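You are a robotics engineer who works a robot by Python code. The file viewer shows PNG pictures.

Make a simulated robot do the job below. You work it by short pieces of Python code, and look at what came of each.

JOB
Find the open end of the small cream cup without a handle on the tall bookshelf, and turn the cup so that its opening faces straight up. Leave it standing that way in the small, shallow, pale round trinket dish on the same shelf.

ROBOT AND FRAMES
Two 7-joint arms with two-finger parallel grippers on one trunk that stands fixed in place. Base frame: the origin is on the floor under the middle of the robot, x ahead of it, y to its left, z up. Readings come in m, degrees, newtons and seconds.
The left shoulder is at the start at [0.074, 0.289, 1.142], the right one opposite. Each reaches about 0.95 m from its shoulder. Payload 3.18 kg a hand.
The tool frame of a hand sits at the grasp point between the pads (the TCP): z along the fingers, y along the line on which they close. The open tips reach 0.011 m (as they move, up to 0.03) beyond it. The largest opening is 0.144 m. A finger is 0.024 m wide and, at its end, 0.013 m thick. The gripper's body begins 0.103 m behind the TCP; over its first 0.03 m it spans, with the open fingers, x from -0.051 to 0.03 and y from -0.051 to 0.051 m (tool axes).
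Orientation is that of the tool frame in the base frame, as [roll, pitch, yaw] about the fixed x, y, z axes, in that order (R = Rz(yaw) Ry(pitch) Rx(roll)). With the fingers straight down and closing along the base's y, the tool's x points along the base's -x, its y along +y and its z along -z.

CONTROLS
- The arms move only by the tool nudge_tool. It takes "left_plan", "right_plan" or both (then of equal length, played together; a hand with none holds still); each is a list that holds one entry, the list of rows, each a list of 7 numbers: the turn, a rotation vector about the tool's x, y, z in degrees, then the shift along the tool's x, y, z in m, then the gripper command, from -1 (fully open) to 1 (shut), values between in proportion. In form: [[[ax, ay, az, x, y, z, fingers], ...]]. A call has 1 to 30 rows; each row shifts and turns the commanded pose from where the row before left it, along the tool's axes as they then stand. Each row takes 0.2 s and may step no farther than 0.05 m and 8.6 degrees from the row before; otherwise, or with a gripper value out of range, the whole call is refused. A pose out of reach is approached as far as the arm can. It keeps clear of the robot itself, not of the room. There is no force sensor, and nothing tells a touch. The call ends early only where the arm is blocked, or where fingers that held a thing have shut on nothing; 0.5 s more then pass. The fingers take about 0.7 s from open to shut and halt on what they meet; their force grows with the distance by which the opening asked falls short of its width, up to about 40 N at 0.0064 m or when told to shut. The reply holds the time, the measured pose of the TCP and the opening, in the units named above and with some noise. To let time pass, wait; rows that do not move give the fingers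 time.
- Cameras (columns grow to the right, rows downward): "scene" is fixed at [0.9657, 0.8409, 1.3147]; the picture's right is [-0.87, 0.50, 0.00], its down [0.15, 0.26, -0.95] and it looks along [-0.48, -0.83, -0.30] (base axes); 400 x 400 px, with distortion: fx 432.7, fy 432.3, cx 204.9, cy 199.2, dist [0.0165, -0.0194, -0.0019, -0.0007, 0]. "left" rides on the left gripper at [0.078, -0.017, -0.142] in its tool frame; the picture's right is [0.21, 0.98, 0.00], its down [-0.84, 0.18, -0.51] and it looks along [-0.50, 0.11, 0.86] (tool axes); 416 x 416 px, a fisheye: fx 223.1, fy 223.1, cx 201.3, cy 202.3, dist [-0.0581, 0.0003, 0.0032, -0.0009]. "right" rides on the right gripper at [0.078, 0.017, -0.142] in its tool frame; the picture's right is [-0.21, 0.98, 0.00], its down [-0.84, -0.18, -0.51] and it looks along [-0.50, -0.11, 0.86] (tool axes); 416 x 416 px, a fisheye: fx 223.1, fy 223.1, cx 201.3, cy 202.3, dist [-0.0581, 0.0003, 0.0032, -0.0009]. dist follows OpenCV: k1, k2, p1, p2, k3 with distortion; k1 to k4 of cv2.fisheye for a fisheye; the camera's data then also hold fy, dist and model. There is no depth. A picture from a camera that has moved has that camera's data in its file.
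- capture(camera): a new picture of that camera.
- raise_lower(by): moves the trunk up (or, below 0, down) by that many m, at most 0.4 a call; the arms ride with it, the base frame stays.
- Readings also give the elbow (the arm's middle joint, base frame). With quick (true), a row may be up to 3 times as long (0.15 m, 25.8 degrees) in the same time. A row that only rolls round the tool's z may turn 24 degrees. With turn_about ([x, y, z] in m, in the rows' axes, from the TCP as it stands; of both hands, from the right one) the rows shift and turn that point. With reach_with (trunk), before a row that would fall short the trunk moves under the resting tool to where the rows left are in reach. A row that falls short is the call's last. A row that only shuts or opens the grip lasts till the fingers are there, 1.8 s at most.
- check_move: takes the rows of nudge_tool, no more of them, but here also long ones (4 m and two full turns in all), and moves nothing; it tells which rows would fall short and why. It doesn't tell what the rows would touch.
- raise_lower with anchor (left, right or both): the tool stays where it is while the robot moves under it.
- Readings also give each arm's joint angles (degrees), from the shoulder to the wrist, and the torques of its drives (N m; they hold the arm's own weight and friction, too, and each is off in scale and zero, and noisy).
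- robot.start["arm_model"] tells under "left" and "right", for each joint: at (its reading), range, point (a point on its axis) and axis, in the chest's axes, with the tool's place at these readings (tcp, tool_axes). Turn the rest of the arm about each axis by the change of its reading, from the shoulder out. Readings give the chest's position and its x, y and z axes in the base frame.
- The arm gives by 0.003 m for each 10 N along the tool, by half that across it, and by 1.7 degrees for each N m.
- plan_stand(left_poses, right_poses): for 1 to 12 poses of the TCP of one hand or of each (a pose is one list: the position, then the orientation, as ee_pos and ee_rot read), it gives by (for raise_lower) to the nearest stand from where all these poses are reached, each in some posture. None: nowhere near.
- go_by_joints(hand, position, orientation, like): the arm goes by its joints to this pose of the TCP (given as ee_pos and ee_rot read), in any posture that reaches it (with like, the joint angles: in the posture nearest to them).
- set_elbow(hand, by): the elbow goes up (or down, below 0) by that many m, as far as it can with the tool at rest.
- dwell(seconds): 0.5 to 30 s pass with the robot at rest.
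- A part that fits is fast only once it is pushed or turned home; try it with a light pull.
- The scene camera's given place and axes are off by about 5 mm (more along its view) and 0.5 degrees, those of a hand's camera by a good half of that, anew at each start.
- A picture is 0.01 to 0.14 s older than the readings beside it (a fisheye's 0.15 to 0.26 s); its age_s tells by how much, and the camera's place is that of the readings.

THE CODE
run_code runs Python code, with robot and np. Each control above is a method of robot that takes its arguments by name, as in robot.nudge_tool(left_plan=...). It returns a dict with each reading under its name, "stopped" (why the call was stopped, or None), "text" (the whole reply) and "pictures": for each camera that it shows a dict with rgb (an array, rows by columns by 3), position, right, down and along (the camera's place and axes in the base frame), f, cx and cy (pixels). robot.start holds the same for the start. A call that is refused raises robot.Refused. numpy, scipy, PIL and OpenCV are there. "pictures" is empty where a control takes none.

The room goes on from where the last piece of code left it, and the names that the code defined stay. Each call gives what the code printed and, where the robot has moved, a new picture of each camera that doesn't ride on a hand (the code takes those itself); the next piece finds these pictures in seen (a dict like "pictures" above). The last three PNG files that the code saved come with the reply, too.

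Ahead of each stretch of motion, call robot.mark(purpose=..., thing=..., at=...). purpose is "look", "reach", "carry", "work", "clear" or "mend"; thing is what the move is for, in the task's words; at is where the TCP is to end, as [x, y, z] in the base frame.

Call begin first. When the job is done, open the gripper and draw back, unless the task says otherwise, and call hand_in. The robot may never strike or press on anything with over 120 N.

Request:
begin()

```text
The code runs in /workdir/runs/start0.
time: 0.0
left_ee_pos: [0.2988, 0.1683, 1.356]
left_ee_rot: [-179.9, 0.0, -180.0]
left_gripper_width: 0.1439
left_joint angles: [159.7, 30.9, -88.4, 92.2, -96.8, 156.7, -169.9]
left_joint torques: [11.46, -2.04, 4.53, -5.33, 0.04, 0.16, -0.04]
left_elbow: [0.2218, 0.451, 1.4345]
right_ee_pos: [0.4064, -0.1052, 1.2578]
right_ee_rot: [179.9, 0.0, 180.0]
right_gripper_width: 0.1438
right_joint angles: [146.7, 23.8, -93.1, 93.0, -89.9, 130.6, -153.4]
right_joint torques: [15.1, 0.1, 6.44, -3.53, 0.09, 0.03, 0.04]
right_elbow: [0.2959, -0.4068, 1.4072]
trunk travel left (down, up): [-0.224, 0.146]
chest position: [0.0538, 0.0002, 1.1437]
chest axes: [[0.9934, 0.0, -0.1143], [0.0, 1.0, 0.0], [0.1143, 0.0, 0.9934]]
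at 0 s; pictures: scene
```

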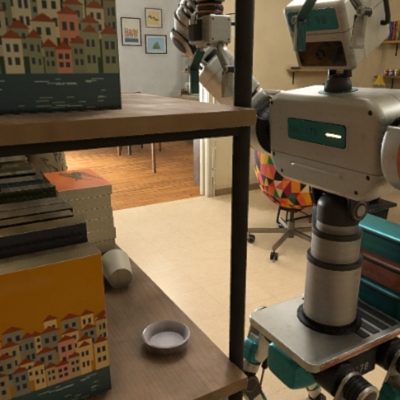

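```python
from PIL import Image
import json
print(robot.start.keys())
print(robot.start['text'])
print(robot.start['arm_model'])
def save(p,name,scale=2,crop=None):
    im=Image.fromarray(p['rgb'])
    if crop: im=im.crop(crop)
    im=im.resize((int(im.width*scale),int(im.height*scale)),Image.LANCZOS); im.save(name)
P={}
for c in ['scene','left','right']:
    r=robot.capture(camera=c)
    p=r['pictures'][c]; P[c]=p
    print(c,{k:v for k,v in p.items() if k!='rgb'})
    save(p,c+'.png',2.5)
```

```text
dict_keys(['stopped', 'text', 'time', 'left_ee_pos', 'left_ee_rot', 'left_gripper_width', 'left_joint angles', 'left_joint torques', 'left_elbow', 'right_ee_pos', 'right_ee_rot', 'right_gripper_width', 'right_joint angles', 'right_joint torques', 'right_elbow', 'trunk travel left (down, up)', 'chest position', 'chest axes', 'pictures', 'arm_model'])
time: 0.0
left_ee_pos: [0.2988, 0.1683, 1.356]
left_ee_rot: [-179.9, 0.0, -180.0]
left_gripper_width: 0.1439
left_joint angles: [159.7, 30.9, -88.4, 92.2, -96.8, 156.7, -169.9]
left_joint torques: [11.46, -2.04, 4.53, -5.33, 0.04, 0.16, -0.04]
left_elbow: [0.2218, 0.451, 1.4345]
right_ee_pos: [0.4064, -0.1052, 1.2578]
right_ee_rot: [179.9, 0.0, 180.0]
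right_gripper_width: 0.1438
right_joint angles: [146.7, 23.8, -93.1, 93.0, -89.9, 130.6, -153.4]
right_joint torques: [15.1, 0.1, 6.44, -3.53, 0.09, 0.03, 0.04]
right_elbow: [0.2959, -0.4068, 1.4072]
trunk travel left (down, up): [-0.224, 0.146]
chest position: [0.0538, 0.0002, 1.1437]
chest axes: [[0.9934, 0.0, -0.1143], [0.0, 1.0, 0.0], [0.1143, 0.0, 0.9934]]
{'left': {'at': [159.7, 30.87, -88.44, 92.19, -96.84, 156.72, -169.91], 'range': [[-66.0, 170.0], [-23.0, 147.0], [-147.0, 147.0], [2.0, 144.0], [-164.0, 164.0], [-164.0, 164.0], [-172.0, 172.0]], 'point': [[0.02, 0.2156, 0.0], [0.02, 0.2886, 0.0], [0.0525, 0.3446, 0.0879], [0.1332, 0.4485, 0.3084], [0.1579, 0.3692, 0.3835], [0.1901, 0.1689, 0.4884], [0.1963, 0.1688, 0.4338]], 'axis': [[0.0, -1.0, 0.0], [-0.9379, 0.0, 0.347], [-0.2978, -0.5131, -0.805], [0.9423, -0.0233, -0.3338], [-0.141, 0.877, -0.4593], [0.0931, 0.8537, 0.5124], [-0.1138, 0.0019, 0.9935]], 'slides': [False, False, False, False, False, False, False], 'tcp': [0.2186, 0.1684, 0.2391], 'tool_axes': [[-0.9935, -0.0011, -0.1138], [-0.0009, 1.0, -0.0021], [0.1138, -0.0019, -0.9935]]}, 'right': {'at': [146.71, 23.79, -93.07, 92.98, -89.94, 130.62, -153.44], 'range': [[-66.0, 170.0], [-23.0, 147.0], [-147.0, 147.0], [2.0, 144.0], [-164.0, 164.0], [-164.0, 164.0], [-172.0, 172.0]], 'point': [[0.02, -0.2156, 0.0], [0.02, -0.2886, 0.0], [0.0749, -0.3326, 0.0835], [0.2112, -0.4069, 0.288], [0.253, -0.3176, 0.3411], [0.3077, -0.1043, 0.4022], [0.314, -0.1043, 0.3475]], 'axis': [[0.0, -1.0, 0.0], [0.8359, 0.0, -0.5489], [0.5023, -0.4034, 0.7649], [-0.8228, 0.049, 0.5662], [0.2394, 0.9334, 0.2672], [-0.3273, 0.7746, -0.5411], [0.1144, 0.0001, -0.9934]], 'slides': [False, False, False, False, False, False, False], 'tcp': [0.3364, -0.1043, 0.1528], 'tool_axes':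 [[-0.9934, 0.0001, -0.1144], [0.0001, 1.0, 0.0001], [0.1144, 0.0001, -0.9934]]}}
scene {'position': array([0.9657, 0.8409, 1.3147]), 'right': array([-0.8663,  0.4995,  0.    ]), 'down': array([ 0.1497,  0.2596, -0.954 ]), 'along': array([-0.4766, -0.8265, -0.2997]), 'f': 432.7, 'cx': 204.9, 'cy': 199.2, 'fy': 432.3, 'dist': array([ 0.0165, -0.0194, -0.0019, -0.0007,  0.    ]), 'model': 'radial', 'age_s': 0.048}
left {'position': array([0.2207, 0.153 , 1.4975]), 'right': array([-0.2109,  0.9775, -0.0017]), 'down': array([0.8423, 0.1826, 0.5072]), 'along': array([ 0.4961,  0.1055, -0.8618]), 'f': 223.1, 'cx': 201.3, 'cy': 202.3, 'fy': 223.1, 'dist': array([-0.0581,  0.0003,  0.0032, -0.0009]), 'model': 'fisheye', 'age_s': 0.198}
right {'position': array([ 0.3276, -0.0886,  1.4008]), 'right': array([ 0.2106,  0.9776, -0.001 ]), 'down': array([ 0.8424, -0.1809,  0.5075]), 'along': array([ 0.496 , -0.1078, -0.8616]), 'f': 223.1, 'cx': 201.3, 'cy': 202.3, 'fy': 223.1, 'dist': array([-0.0581,  0.0003,  0.0032, -0.0009]), 'model': 'fisheye', 'age_s': 0.186}
at 0 s; pictures: scene.png, left.png, right.png
```

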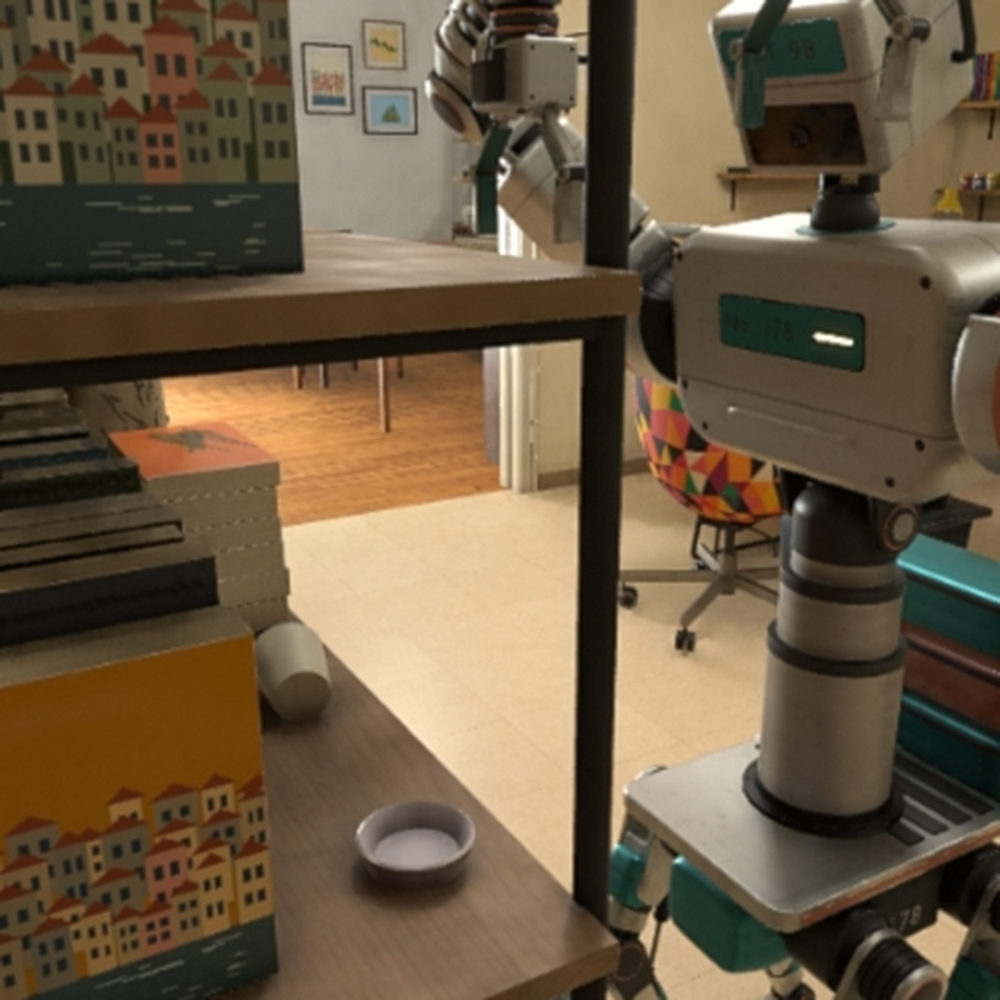

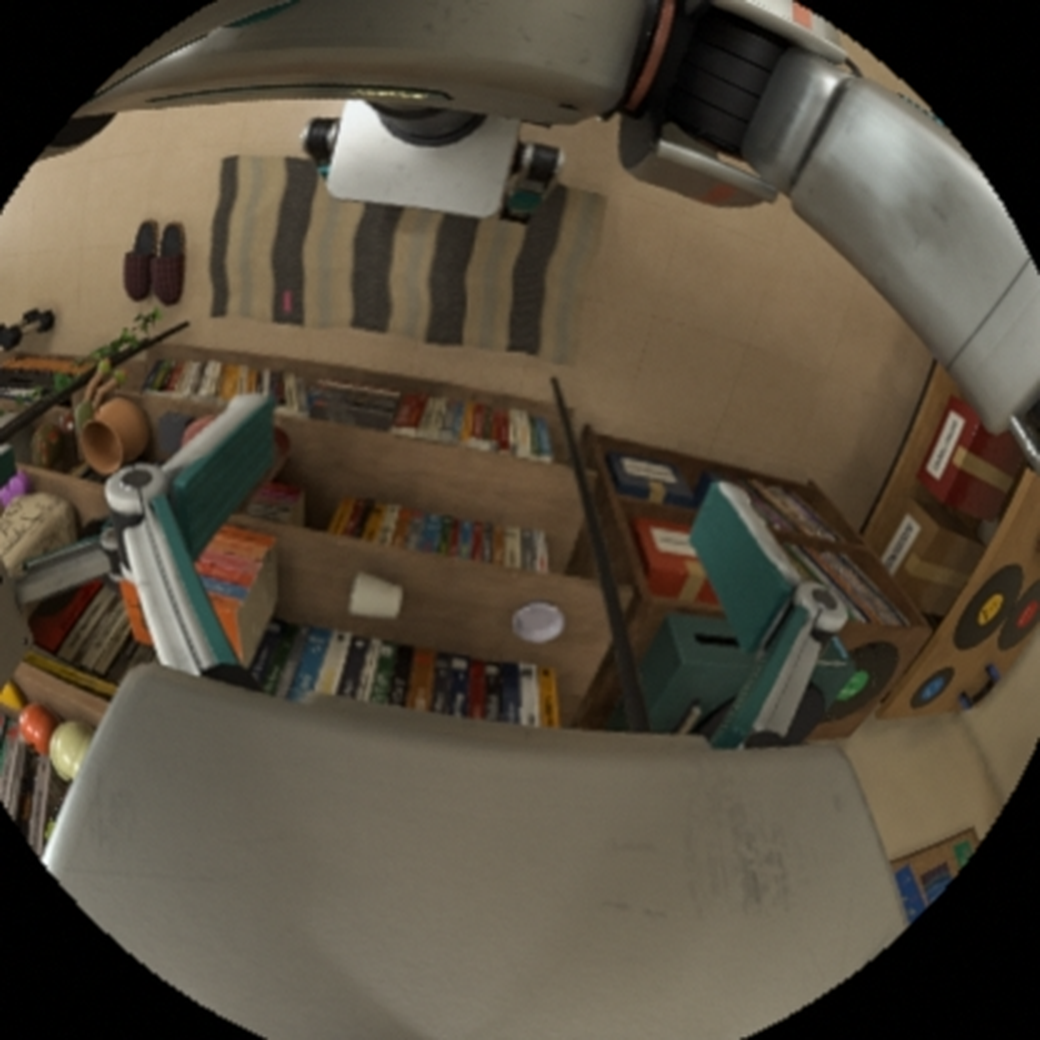

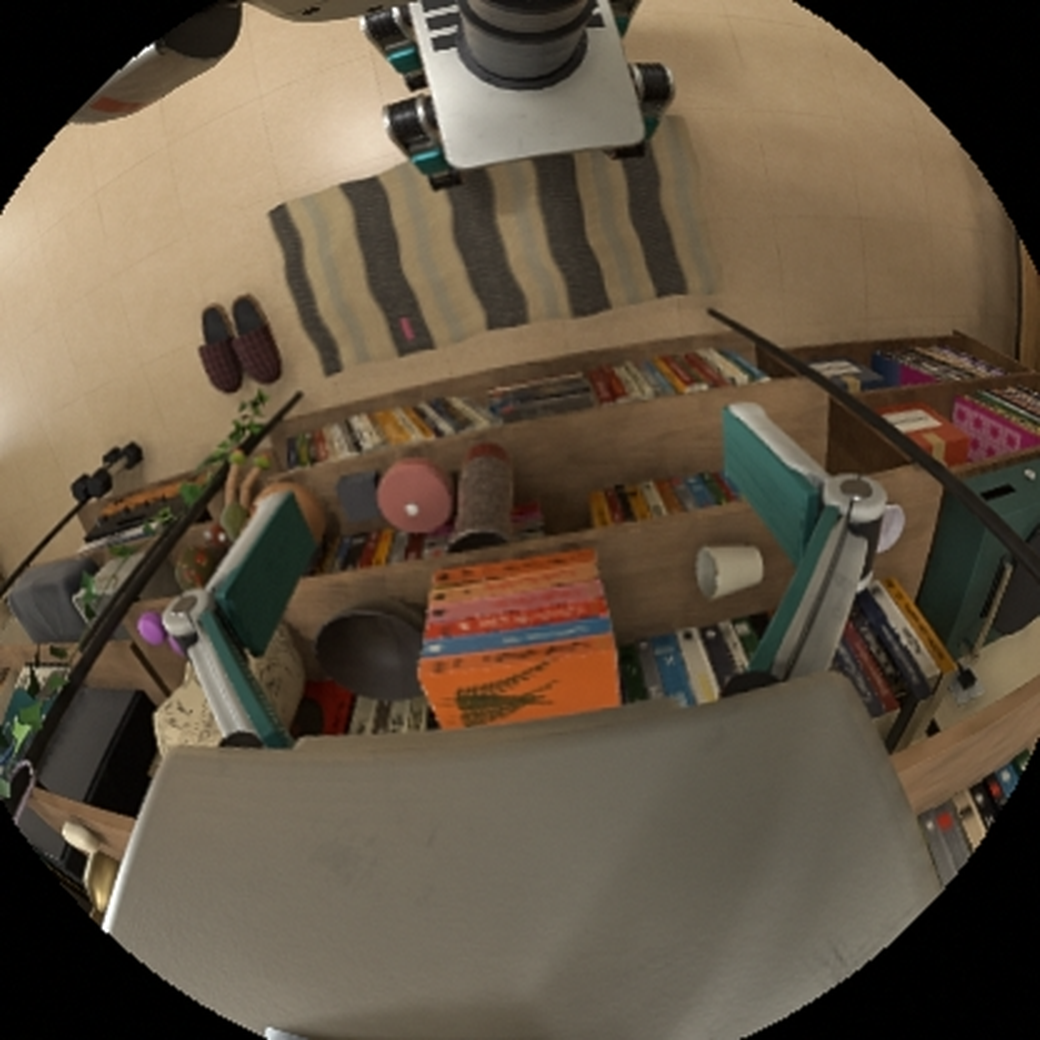

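```python
import cv2
from scipy.spatial.transform import Rotation as Rot
from PIL import ImageDraw
def K(p): return np.array([[p['f'],0,p['cx']],[0,p.get('fy',p['f']),p['cy']],[0,0,1.]])
def Rc(p): return np.array([p['right'],p['down'],p['along']]).T
def ray(p,uv):
    a=np.array(uv,float).reshape(1,1,2)
    if p['model']=='fisheye': n=cv2.fisheye.undistortPoints(a,K(p),np.array(p['dist'],float))
    else: n=cv2.undistortPoints(a,K(p),np.array(p['dist'],float))
    d=Rc(p)@np.array([*n.ravel(),1.]); return np.array(p['position']),d/np.linalg.norm(d)
def proj(p,X):
    X=np.atleast_2d(X).astype(float); c=(X-p['position'])@np.linalg.inv(Rc(p)).T
    if p['model']=='fisheye':
        r=np.hypot(c[:,0],c[:,1]); th=np.arctan2(r,c[:,2]); k=p['dist']
        td=th*(1+k[0]*th**2+k[1]*th**4+k[2]*th**6+k[3]*th**8)
        return np.stack([p['cx']+p['f']*td*c[:,0]/r,p['cy']+p['fy']*td*c[:,1]/r],1)
    return cv2.projectPoints(c.reshape(-1,1,3),np.zeros(3),np.zeros(3),K(p),np.array(p['dist'],float))[0].reshape(-1,2)
def tri(*obs):
    A=np.zeros((3,3));b=np.zeros(3);rs=[]
    for p,uv in obs:
        o,d=ray(p,uv);M=np.eye(3)-np.outer(d,d);A+=M;b+=M@o;rs.append((o,M))
    X=np.linalg.solve(A,b); return X,[round(float(np.linalg.norm(M@(X-o))),4) for o,M in rs]
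def onz(p,uv,z):
    o,d=ray(p,uv); return o+d*(z-o[2])/d[2]
def zoom(p,box,name,s=10,pts=None,step=10):
    im=Image.fromarray(p['rgb']).crop(box); im=im.resize((im.width*s,im.height*s),Image.BICUBIC)
    d=ImageDraw.Draw(im)
    f=lambda u,v:((u-box[0]+.5)*s,(v-box[1]+.5)*s)
    for u in range(-(-box[0]//step)*step,box[2],step):
        x,_=f(u,0); d.line([x,0,x,8],fill='yellow'); d.text((x+2,8),str(u),fill='yellow')
    for v in range(-(-box[1]//step)*step,box[3],step):
        _,y=f(0,v); d.line([0,y,8,y],fill='yellow'); d.text((10,y-5),str(v),fill='yellow')
    if pts is not None:
        for u,v in pts:
            x,y=f(u,v); d.ellipse([x-1.2,y-1.2,x+1.2,y+1.2],fill='red')
    im.save(name)
zoom(P['scene'],(90,235,210,365),'a.png',8)
zoom(P['left'],(125,205,245,275),'b.png',9)
zoom(P['right'],(265,185,375,260),'c.png',9)
```

```text
at 0 s; pictures: a.png, b.png, c.png
```

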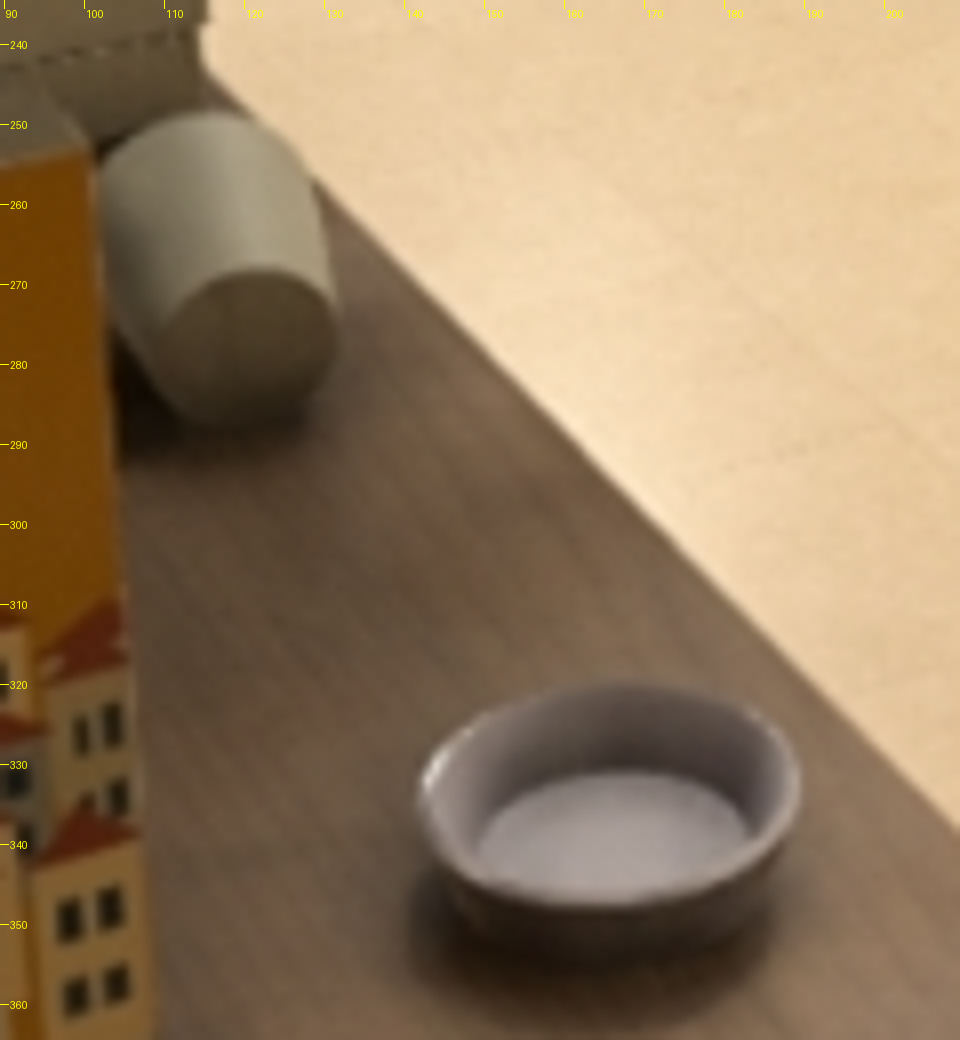

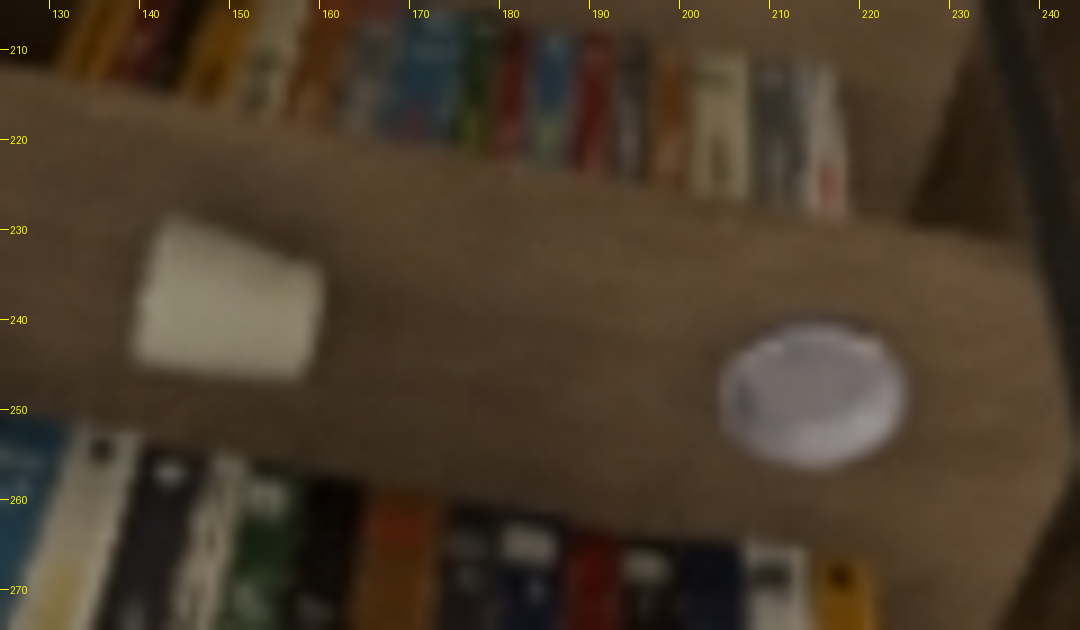

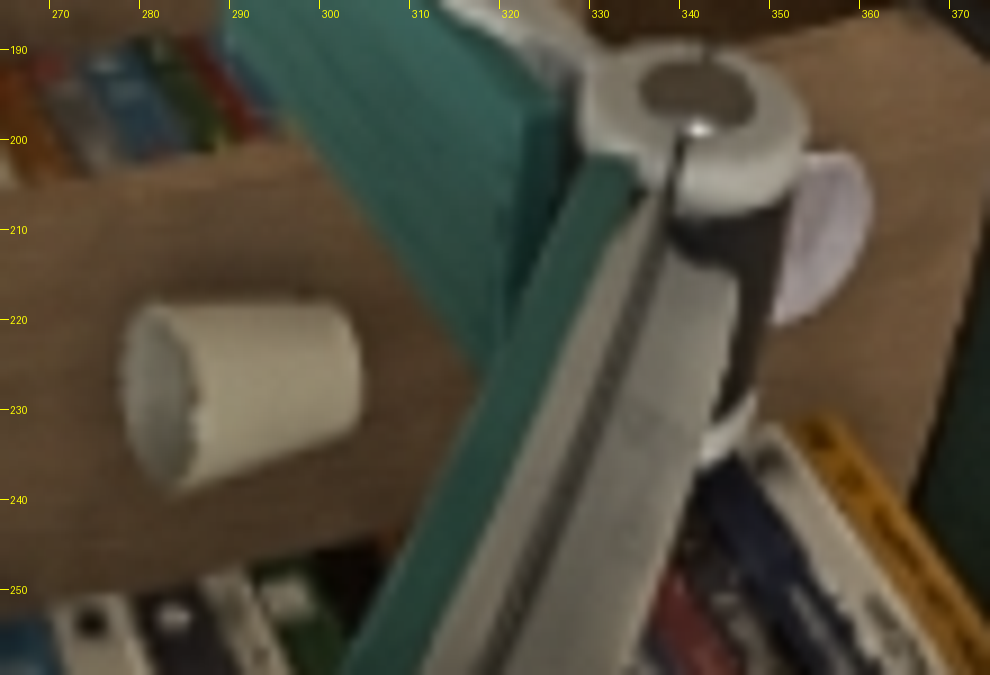

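```python
np.set_printoptions(precision=4,suppress=True,linewidth=150)
S,L,R=P['scene'],P['left'],P['right']
print('dish rim c',tri((S,(165.7,333.7)),(L,(214.8,248.5))))
print('cup base c',tri((S,(120.5,278)),(L,(158.7,240.5)),(R,(301,225.5))))
print('cup rim c',tri((S,(115,263)),(L,(141.7,236.5)),(R,(282.4,228.6))))
print('shelf corner',tri((S,(247,377)),(L,(252,235))))
zoom(S,(200,80,290,160),'a.png',10)
zoom(S,(180,320,280,400),'b.png',10)
zoom(L,(200,190,290,300),'c.png',9)
```

```text
dish rim c (array([0.7302, 0.3107, 0.915 ]), [0.0003, 0.0003])
cup base c (array([0.7339, 0.1151, 0.924 ]), [0.0013, 0.0039, 0.0044])
cup rim c (array([0.7254, 0.0554, 0.929 ]), [0.0024, 0.0032, 0.0044])
shelf corner (array([0.6618, 0.4317, 0.8931]), [0.0005, 0.0005])
at 0 s; pictures: a.png, b.png, c.png
```

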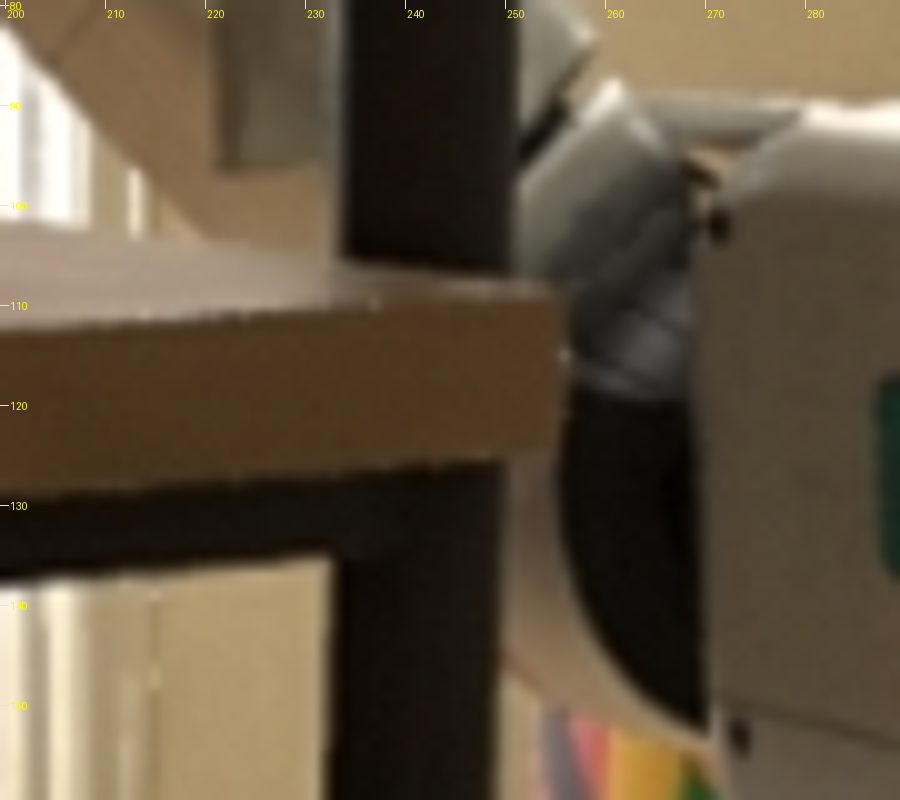

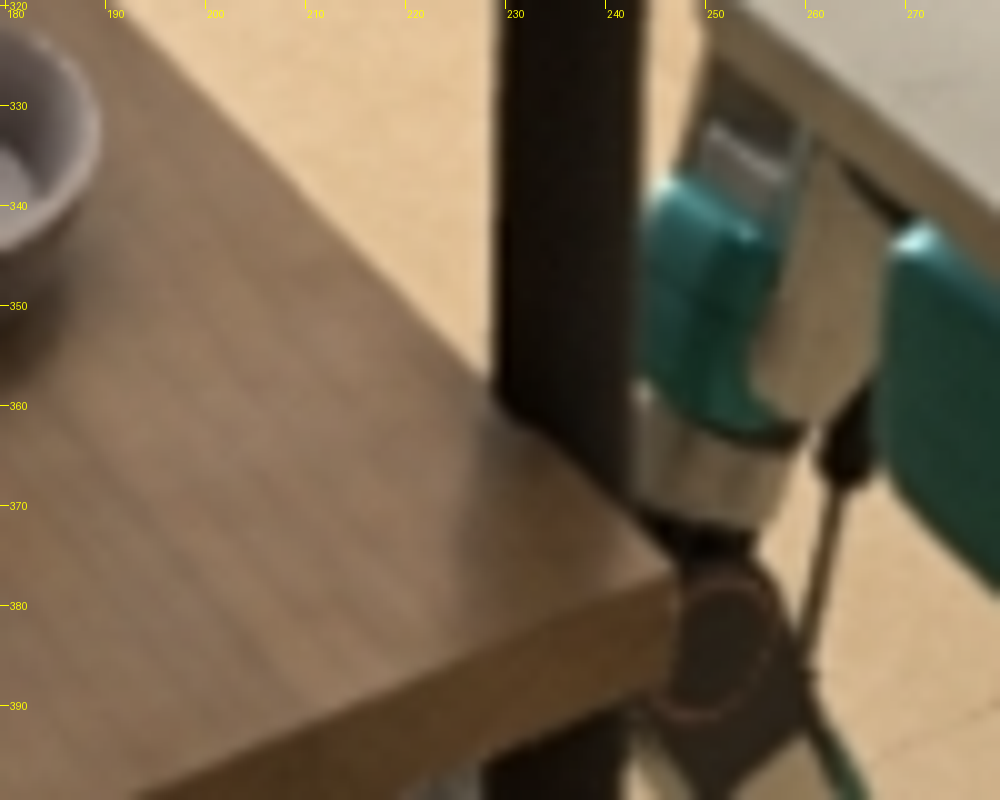

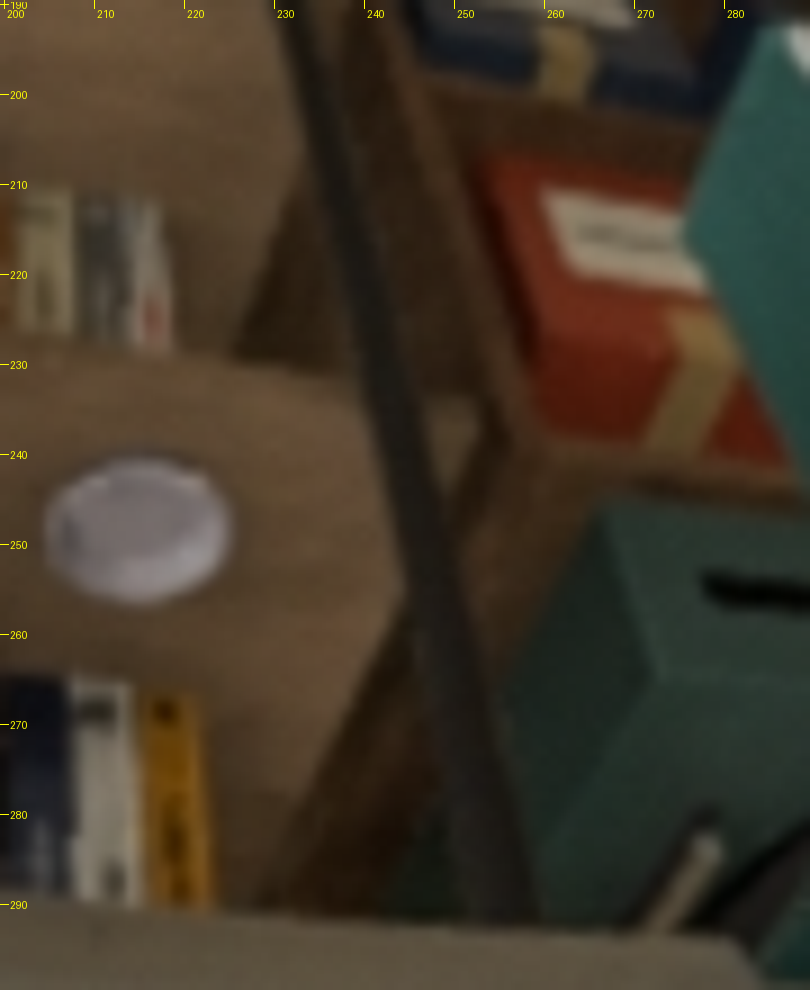

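```python
def onp(p,uv,ax,val):
    o,d=ray(p,uv); return o+d*(val-o[ax])/d[ax]
zs=0.895
print('front edge S',[onz(S,uv,zs) for uv in [(247,376.5),(228,358),(193,320),(130,258),(116,245)]])
print('front edge L',[onz(L,uv,zs) for uv in [(252,234),(225,229.5),(170,220.5),(126,212)]])
print('front edge R',[onz(R,uv,zs) for uv in [(266,206),(298,200),(365,186),(150,227)]])
print('upper shelf corner',onp(S,(256,109),1,.432),onp(S,(256,124.5),1,.432),onp(S,(232,135),1,.42))
print('post',onz(S,(229,360),zs),onz(S,(243,371),zs))
print('books front L',[onz(L,uv,zs) for uv in [(221,266),(180,260),(133,252)]],'S',onz(S,(111,389),zs))
print('books front R',[onz(R,uv,zs) for uv in [(270,251),(305,244.5),(357,231)]])
zoom(S,(30,150,140,270),'a.png',8)
zoom(L,(40,195,130,285),'b.png',10)
zoom(R,(155,205,275,300),'c.png',8)
```

```text
front edge S [array([0.6623, 0.4331, 0.895 ]), array([0.6637, 0.3862, 0.895 ]), array([0.6612, 0.2721, 0.895 ]), array([ 0.6663, -0.0167,  0.895 ]), array([ 0.6694, -0.1031,  0.895 ])]
front edge L [array([0.6565, 0.4289, 0.895 ]), array([0.6557, 0.3285, 0.895 ]), array([0.6583, 0.1398, 0.895 ]), array([ 0.6586, -0.0138,  0.895 ])]
front edge R [array([0.6677, 0.0195, 0.895 ]), array([0.6688, 0.1169, 0.895 ]), array([0.67  , 0.3774, 0.895 ]), array([ 0.6687, -0.3146,  0.895 ])]
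upper shelf corner [0.6621 0.432  1.2644] [0.6614 0.432  1.2467] [0.6865 0.42   1.2348]
post [0.6649 0.3908 0.895 ] [0.6607 0.421  0.895 ]
books front L [array([0.8353, 0.3638, 0.895 ]), array([0.8357, 0.2011, 0.895 ]), array([0.8412, 0.0159, 0.895 ])] S [0.8352 0.3614 0.895 ]
books front R [array([0.8437, 0.0266, 0.895 ]), array([0.8516, 0.1525, 0.895 ]), array([0.859 , 0.3828, 0.895 ])]
at 0 s; pictures: a.png, b.png, c.png
```

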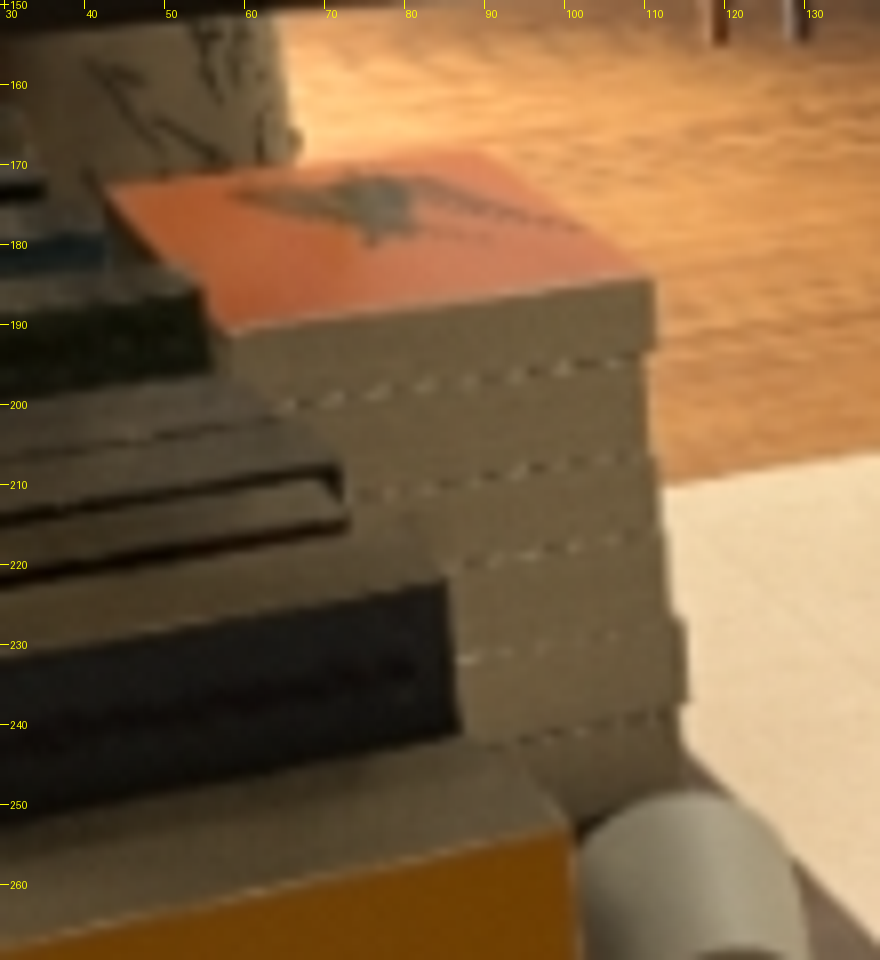

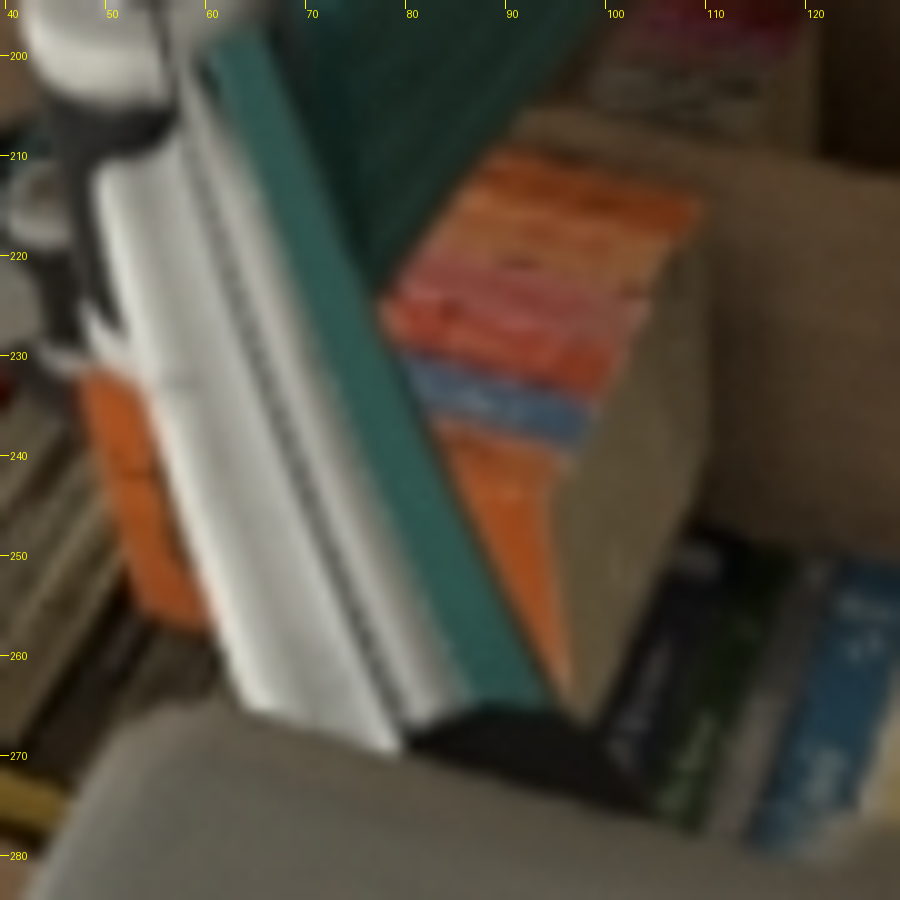

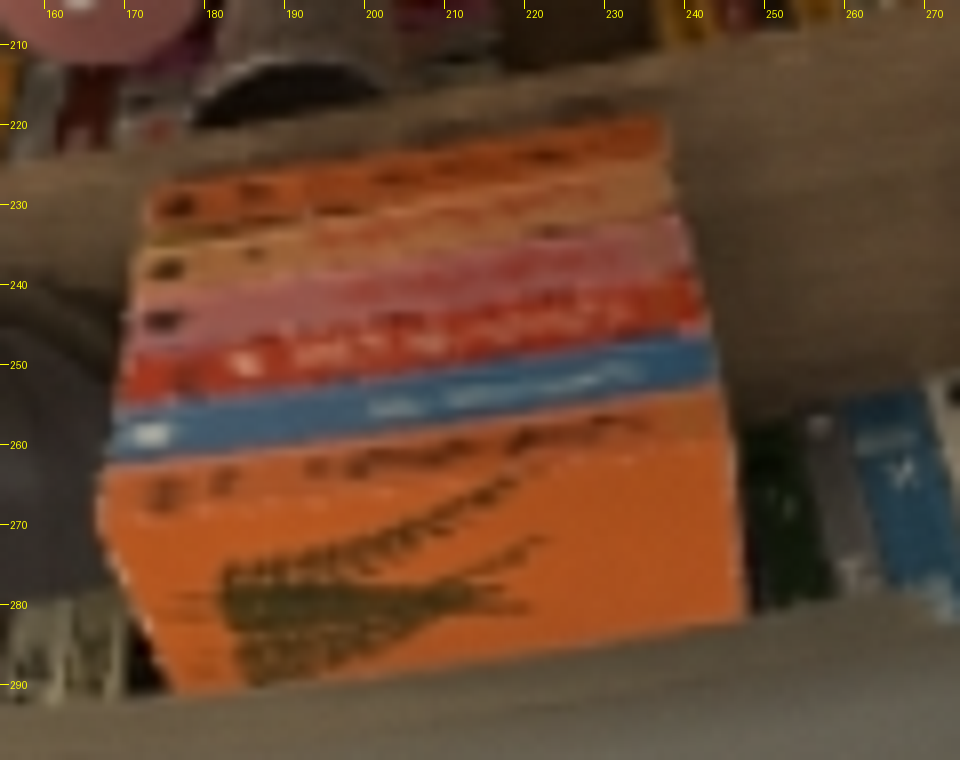

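```python
print('stack top front-left',tri((S,(111,184)),(L,(94,245)),(R,(245.5,260.5))))
print('stack bottom front-left',tri((S,(115,247)),(L,(110,214.5)),(R,(238,219))))
from scipy.optimize import least_squares
def circ(c,n,r,N=120):
    n=np.array(n,float);n/=np.linalg.norm(n); a=np.cross(n,[1,0.1,0.05]);a/=np.linalg.norm(a);b=np.cross(n,a)
    t=np.linspace(0,2*np.pi,N,endpoint=False); return c+r*(np.outer(np.cos(t),a)+np.outer(np.sin(t),b))
def dpoly(pts,poly):
    A=poly;B=np.roll(poly,-1,0);out=[]
    for q in np.array(pts,float):
        t=np.clip(((q-A)*(B-A)).sum(1)/(((B-A)**2).sum(1)+1e-12),0,1)
        d=np.linalg.norm(A+t[:,None]*(B-A)-q,axis=1).min()
        out.append(d*(-1 if cv2.pointPolygonTest(poly.astype(np.float32),(float(q[0]),float(q[1])),False)>0 else 1))
    return np.array(out)
from scipy.spatial import ConvexHull
def hull(pts): return pts[ConvexHull(pts).vertices]
def zp(box,s,l): return [(box[0]+x/s-.5,box[1]+y/s-.5) for x,y in l]
bS=(90,235);bL=(125,205);bR=(265,185)
obs={'S':dict(p=S,sil=zp(bS,8,[(105,160),(150,122),(210,110),(270,130),(310,175),(325,245),(339,325),(310,392),(230,428),(170,410),(115,320)]),base=zp(bS,8,[(160,350),(200,285),(260,267),(320,290)]),rim=[]),
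'L':dict(p=L,sil=zp(bL,9,[(170,215),(250,240),(320,267),(318,320),(302,380),(220,373),(135,360),(142,285)]),base=[],rim=[]),
'R':dict(p=R,sil=zp(bR,9,[(150,301),(240,302),(330,303),(357,340),(363,390),(352,432),(270,461),(180,492),(135,455),(121,380)]),base=[],rim=zp(bR,9,[(180,335),(200,400),(200,455)]))}
def cupm(x):
    c=x[:3];ax=np.array([np.sin(x[3])*np.cos(x[4]),-np.cos(x[3])*np.cos(x[4]),np.sin(x[4])]);h,rb,rt=x[5:8]
    return circ(c-ax*h/2,ax,rb),circ(c+ax*h/2,ax,rt),ax
dishobs={'S':zp(bS,8,[(419,800),(460,730),(540,692),(620,681),(720,693),(785,735),(801,780),(770,845),(690,893),(600,906),(500,893),(440,850)]),
'L':zp(bL,9,[(720,395),(750,340),(815,322),(880,343),(906,395),(880,447),(815,469),(745,448)]),
'R':zp(bR,9,[(840,151),(868,180),(872,220),(845,280),(790,322)])}
edge={'S':[(247,376.5),(228,358),(193,320),(130,258)],'L':[(252,234),(225,229.5),(170,220.5),(126,212)],'R':[(266,206),(298,200),(150,227)]}
def res(x):
    B,T,ax=cupm(x);r=[]
    for i,(k,o) in enumerate(obs.items()):
        off=x[8+2*i:10+2*i]
        b=proj(o['p'],B)+off;t=proj(o['p'],T)+off
        r+=list(dpoly(o['sil'],hull(np.vstack([b,t]))))
        if o['base']: r+=list(dpoly(o['base'],b))
        if o['rim']: r+=list(dpoly(o['rim'],t))
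        r+=list(dpoly(dishobs[k],proj(o['p'],circ(x[14:17],[0,0,1],x[17]))+off))
        r+=list(off/(4 if k=='S' else 1.5)*0.4)
        for uv in edge[k]:
            X=onz(o['p'],np.array(uv)-off,x[18]); r.append((X[0]-x[19]-x[20]*X[1])*200)
    r+=[(B[:,2].min()-x[18])*1000,(T[:,2].min()-x[18])*1000]
    return np.array(r)
x0=np.array([.73,.085,.925,0,.1,.065,.022,.03,0,0,0,0,0,0,.73,.31,.915,.037,.895,.66,0])
f=least_squares(res,x0,x_scale=np.r_[[.01]*3,.1,.1,[.01]*3,[3]*6,[.01]*7],diff_step=None);print(f.x,np.std(f.fun))
xc=f.x
B,T,ax=cupm(xc)
for i,(k,box,nm) in enumerate([('S',(90,235,210,365),'a'),('L',(125,205,245,275),'b'),('R',(265,185,375,260),'c')]):
    zoom(obs[k]['p'],box,nm+'.png',7,pts=proj(obs[k]['p'],np.vstack([B,T,circ(xc[14:17],[0,0,1],xc[17])]))+xc[8+2*i:10+2*i])
```

```text
stack top front-left (array([ 0.6835, -0.0684,  1.0603]), [0.0022, 0.0028, 0.0042])
stack bottom front-left (array([ 0.6812, -0.0676,  0.9058]), [0.002, 0.0059, 0.0051])
[ 0.7253  0.0852  0.924  -0.1317  0.1212  0.0627  0.0227  0.0306 -2.3511 -0.4495 -1.0942  0.1252  0.8602  3.0653  0.7275  0.3145  0.917   0.0368
  0.897   0.6575  0.0014] 0.39202027036565357
at 0 s; pictures: a.png, b.png, c.png
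```

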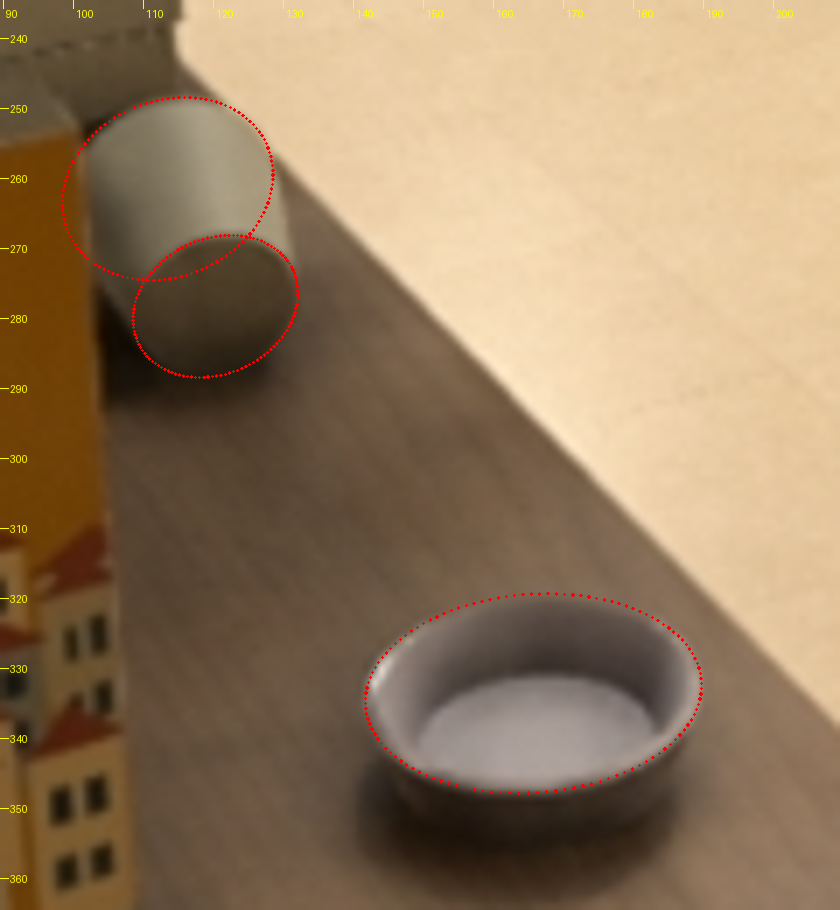

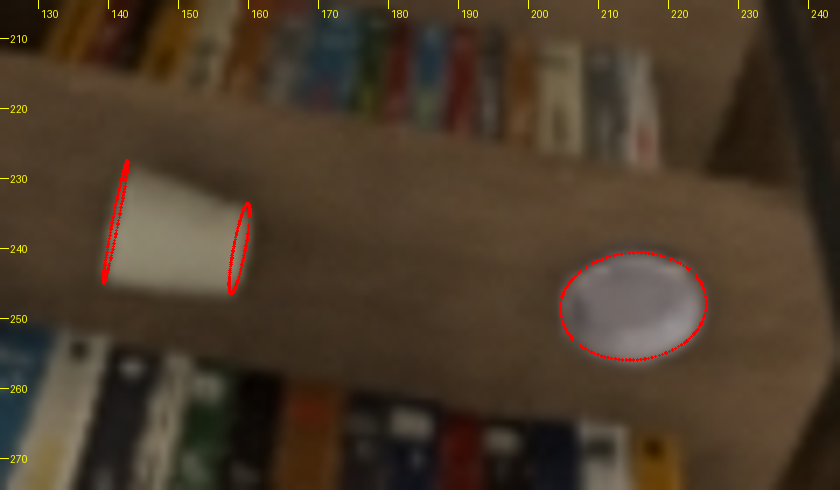

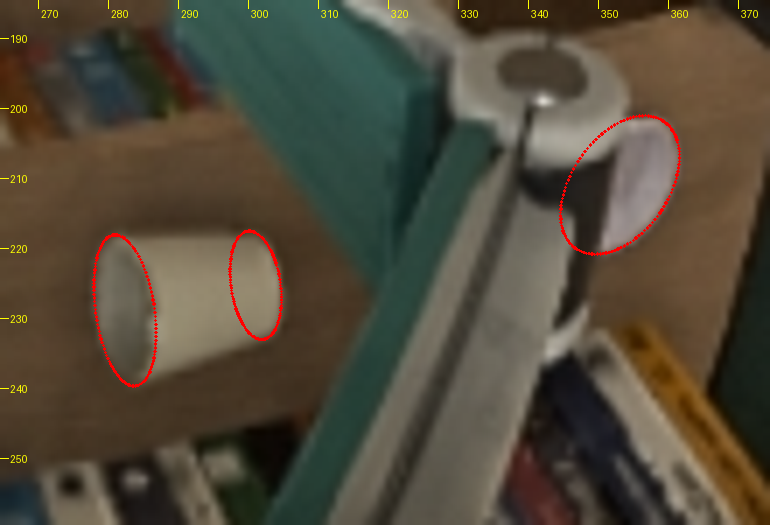

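```python
zoom(S,(160,0,280,110),'a.png',8)
zoom(S,(280,0,400,110),'b.png',8)
AM=robot.start['arm_model']
def fk(hand,q,st):
    m=AM[hand];Cp=np.array(st['chest position']);CR=np.array(st['chest axes']).T
    Rm=np.eye(3);t=np.zeros(3);pts=[];axs=[]
    for i in range(7):
        p=np.array(m['point'][i]);a=np.array(m['axis'][i]);a=a/np.linalg.norm(a)
        pts.append(Rm@p+t);axs.append(Rm@a)
        Ri=Rot.from_rotvec(a*np.radians(q[i]-m['at'][i])).as_matrix()
        t=Rm@(p-Ri@p)+t;Rm=Rm@Ri
    tcp=Rm@np.array(m['tcp'])+t;Rt=Rm@np.array(m['tool_axes']).T
    return CR@tcp+Cp,CR@Rt,np.array(pts)@CR.T+Cp,np.array(axs)@CR.T
st=robot.start
for h in ['left','right']:
    o=fk(h,st[h+'_joint angles'],st);print(o[0],o[2])
def eul(Rm): return Rot.from_matrix(Rm).as_euler('xyz',degrees=True)
def mat(e): return Rot.from_euler('xyz',e,degrees=True).as_matrix()
def unit(v): v=np.array(v,float);return v/np.linalg.norm(v)
cupc=xc[:3].copy();cupa=cupm(xc)[2];H=xc[5];dish=xc[14:17].copy();zs=xc[18]
def grasp(beta,gam,camside,hg=0.038,e=0.012,c=None,a=None):
    c=cupc if c is None else c;a=cupa if a is None else a
    up=unit(np.array([0,0,1.])-a*a[2]);fr=unit(np.cross(a,up));fr*=-np.sign(fr[0])
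    n=up*np.cos(np.radians(gam))+fr*np.sin(np.radians(gam));b=np.radians(beta)
    z=-n*np.cos(b)-a*np.sin(b);x=camside*(a*np.cos(b)-n*np.sin(b));y=np.cross(z,x)
    g=c+a*(hg-H/2);return g-z*(0.029-e),np.array([x,y,z]).T
def place(beta,yaw,camside,hg=0.038,e=0.012):
    a=np.array([0,0,1.]);n=-np.array([np.cos(np.radians(yaw)),np.sin(np.radians(yaw)),0]);b=np.radians(beta)
    z=-n*np.cos(b)-a*np.sin(b);x=camside*(a*np.cos(b)-n*np.sin(b));y=np.cross(z,x)
    g=np.array([dish[0],dish[1],zs+.004+hg]);return g-z*(0.029-e),np.array([x,y,z]).T
def pl(pr): return [*map(float,pr[0]),*map(float,eul(pr[1]))]
for hand,b,cs,yaw in [('left',17,1,0),('left',17,1,20),('right',29,-1,45),('right',29,-1,30)]:
    G=grasp(b,15,cs);Pp=place(b,yaw,cs)
    print(hand,np.array(pl(G)),np.array(pl(Pp)),'wrist',G[0]-.251*G[1][:,2])
    print(robot.plan_stand(**{hand+'_poses':[pl(G),pl(Pp)]})['text'])
```

```text
[0.2981 0.1687 1.3564] [[0.0737 0.2158 1.1414]
 [0.0737 0.2888 1.1414]
 [0.116  0.3448 1.225 ]
 [0.2213 0.4489 1.4348]
 [0.2544 0.3696 1.5066]
 [0.2982 0.1693 1.6073]
 [0.2982 0.1692 1.5523]]
[ 0.4054 -0.1042  1.2568] [[ 0.0737 -0.2154  1.1414]
 [ 0.0737 -0.2884  1.1414]
 [ 0.1378 -0.3324  1.2181]
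 [ 0.2966 -0.4068  1.4056]
 [ 0.3442 -0.3175  1.4535]
 [ 0.4056 -0.1041  1.5078]
 [ 0.4056 -0.1042  1.4528]]
left [   0.7199    0.0762    0.941  -164.9015    9.4816  -93.1471] [  0.7112   0.3145   0.944  180.     -73.       0.    ] wrist [0.6524 0.04   1.18  ]
by: -0.2
left [   0.7199    0.0762    0.941  -164.9015    9.4816  -93.1471] [  0.7122   0.3089   0.944  180.     -73.      20.    ] wrist [0.6524 0.04   1.18  ]
by: -0.2
right [  0.7198   0.0728   0.94   164.021  -21.0464  90.1796] [   0.717     0.304     0.9473  180.       61.     -135.    ] wrist [ 0.651  -0.0141  1.1652]
by: -0.1
right [  0.7198   0.0728   0.94   164.021  -21.0464  90.1796] [   0.7146    0.3071    0.9473 -180.       61.     -150.    ] wrist [ 0.651  -0.0141  1.1652]
by: None
at 0 s; pictures: scene, a.png, b.png
```

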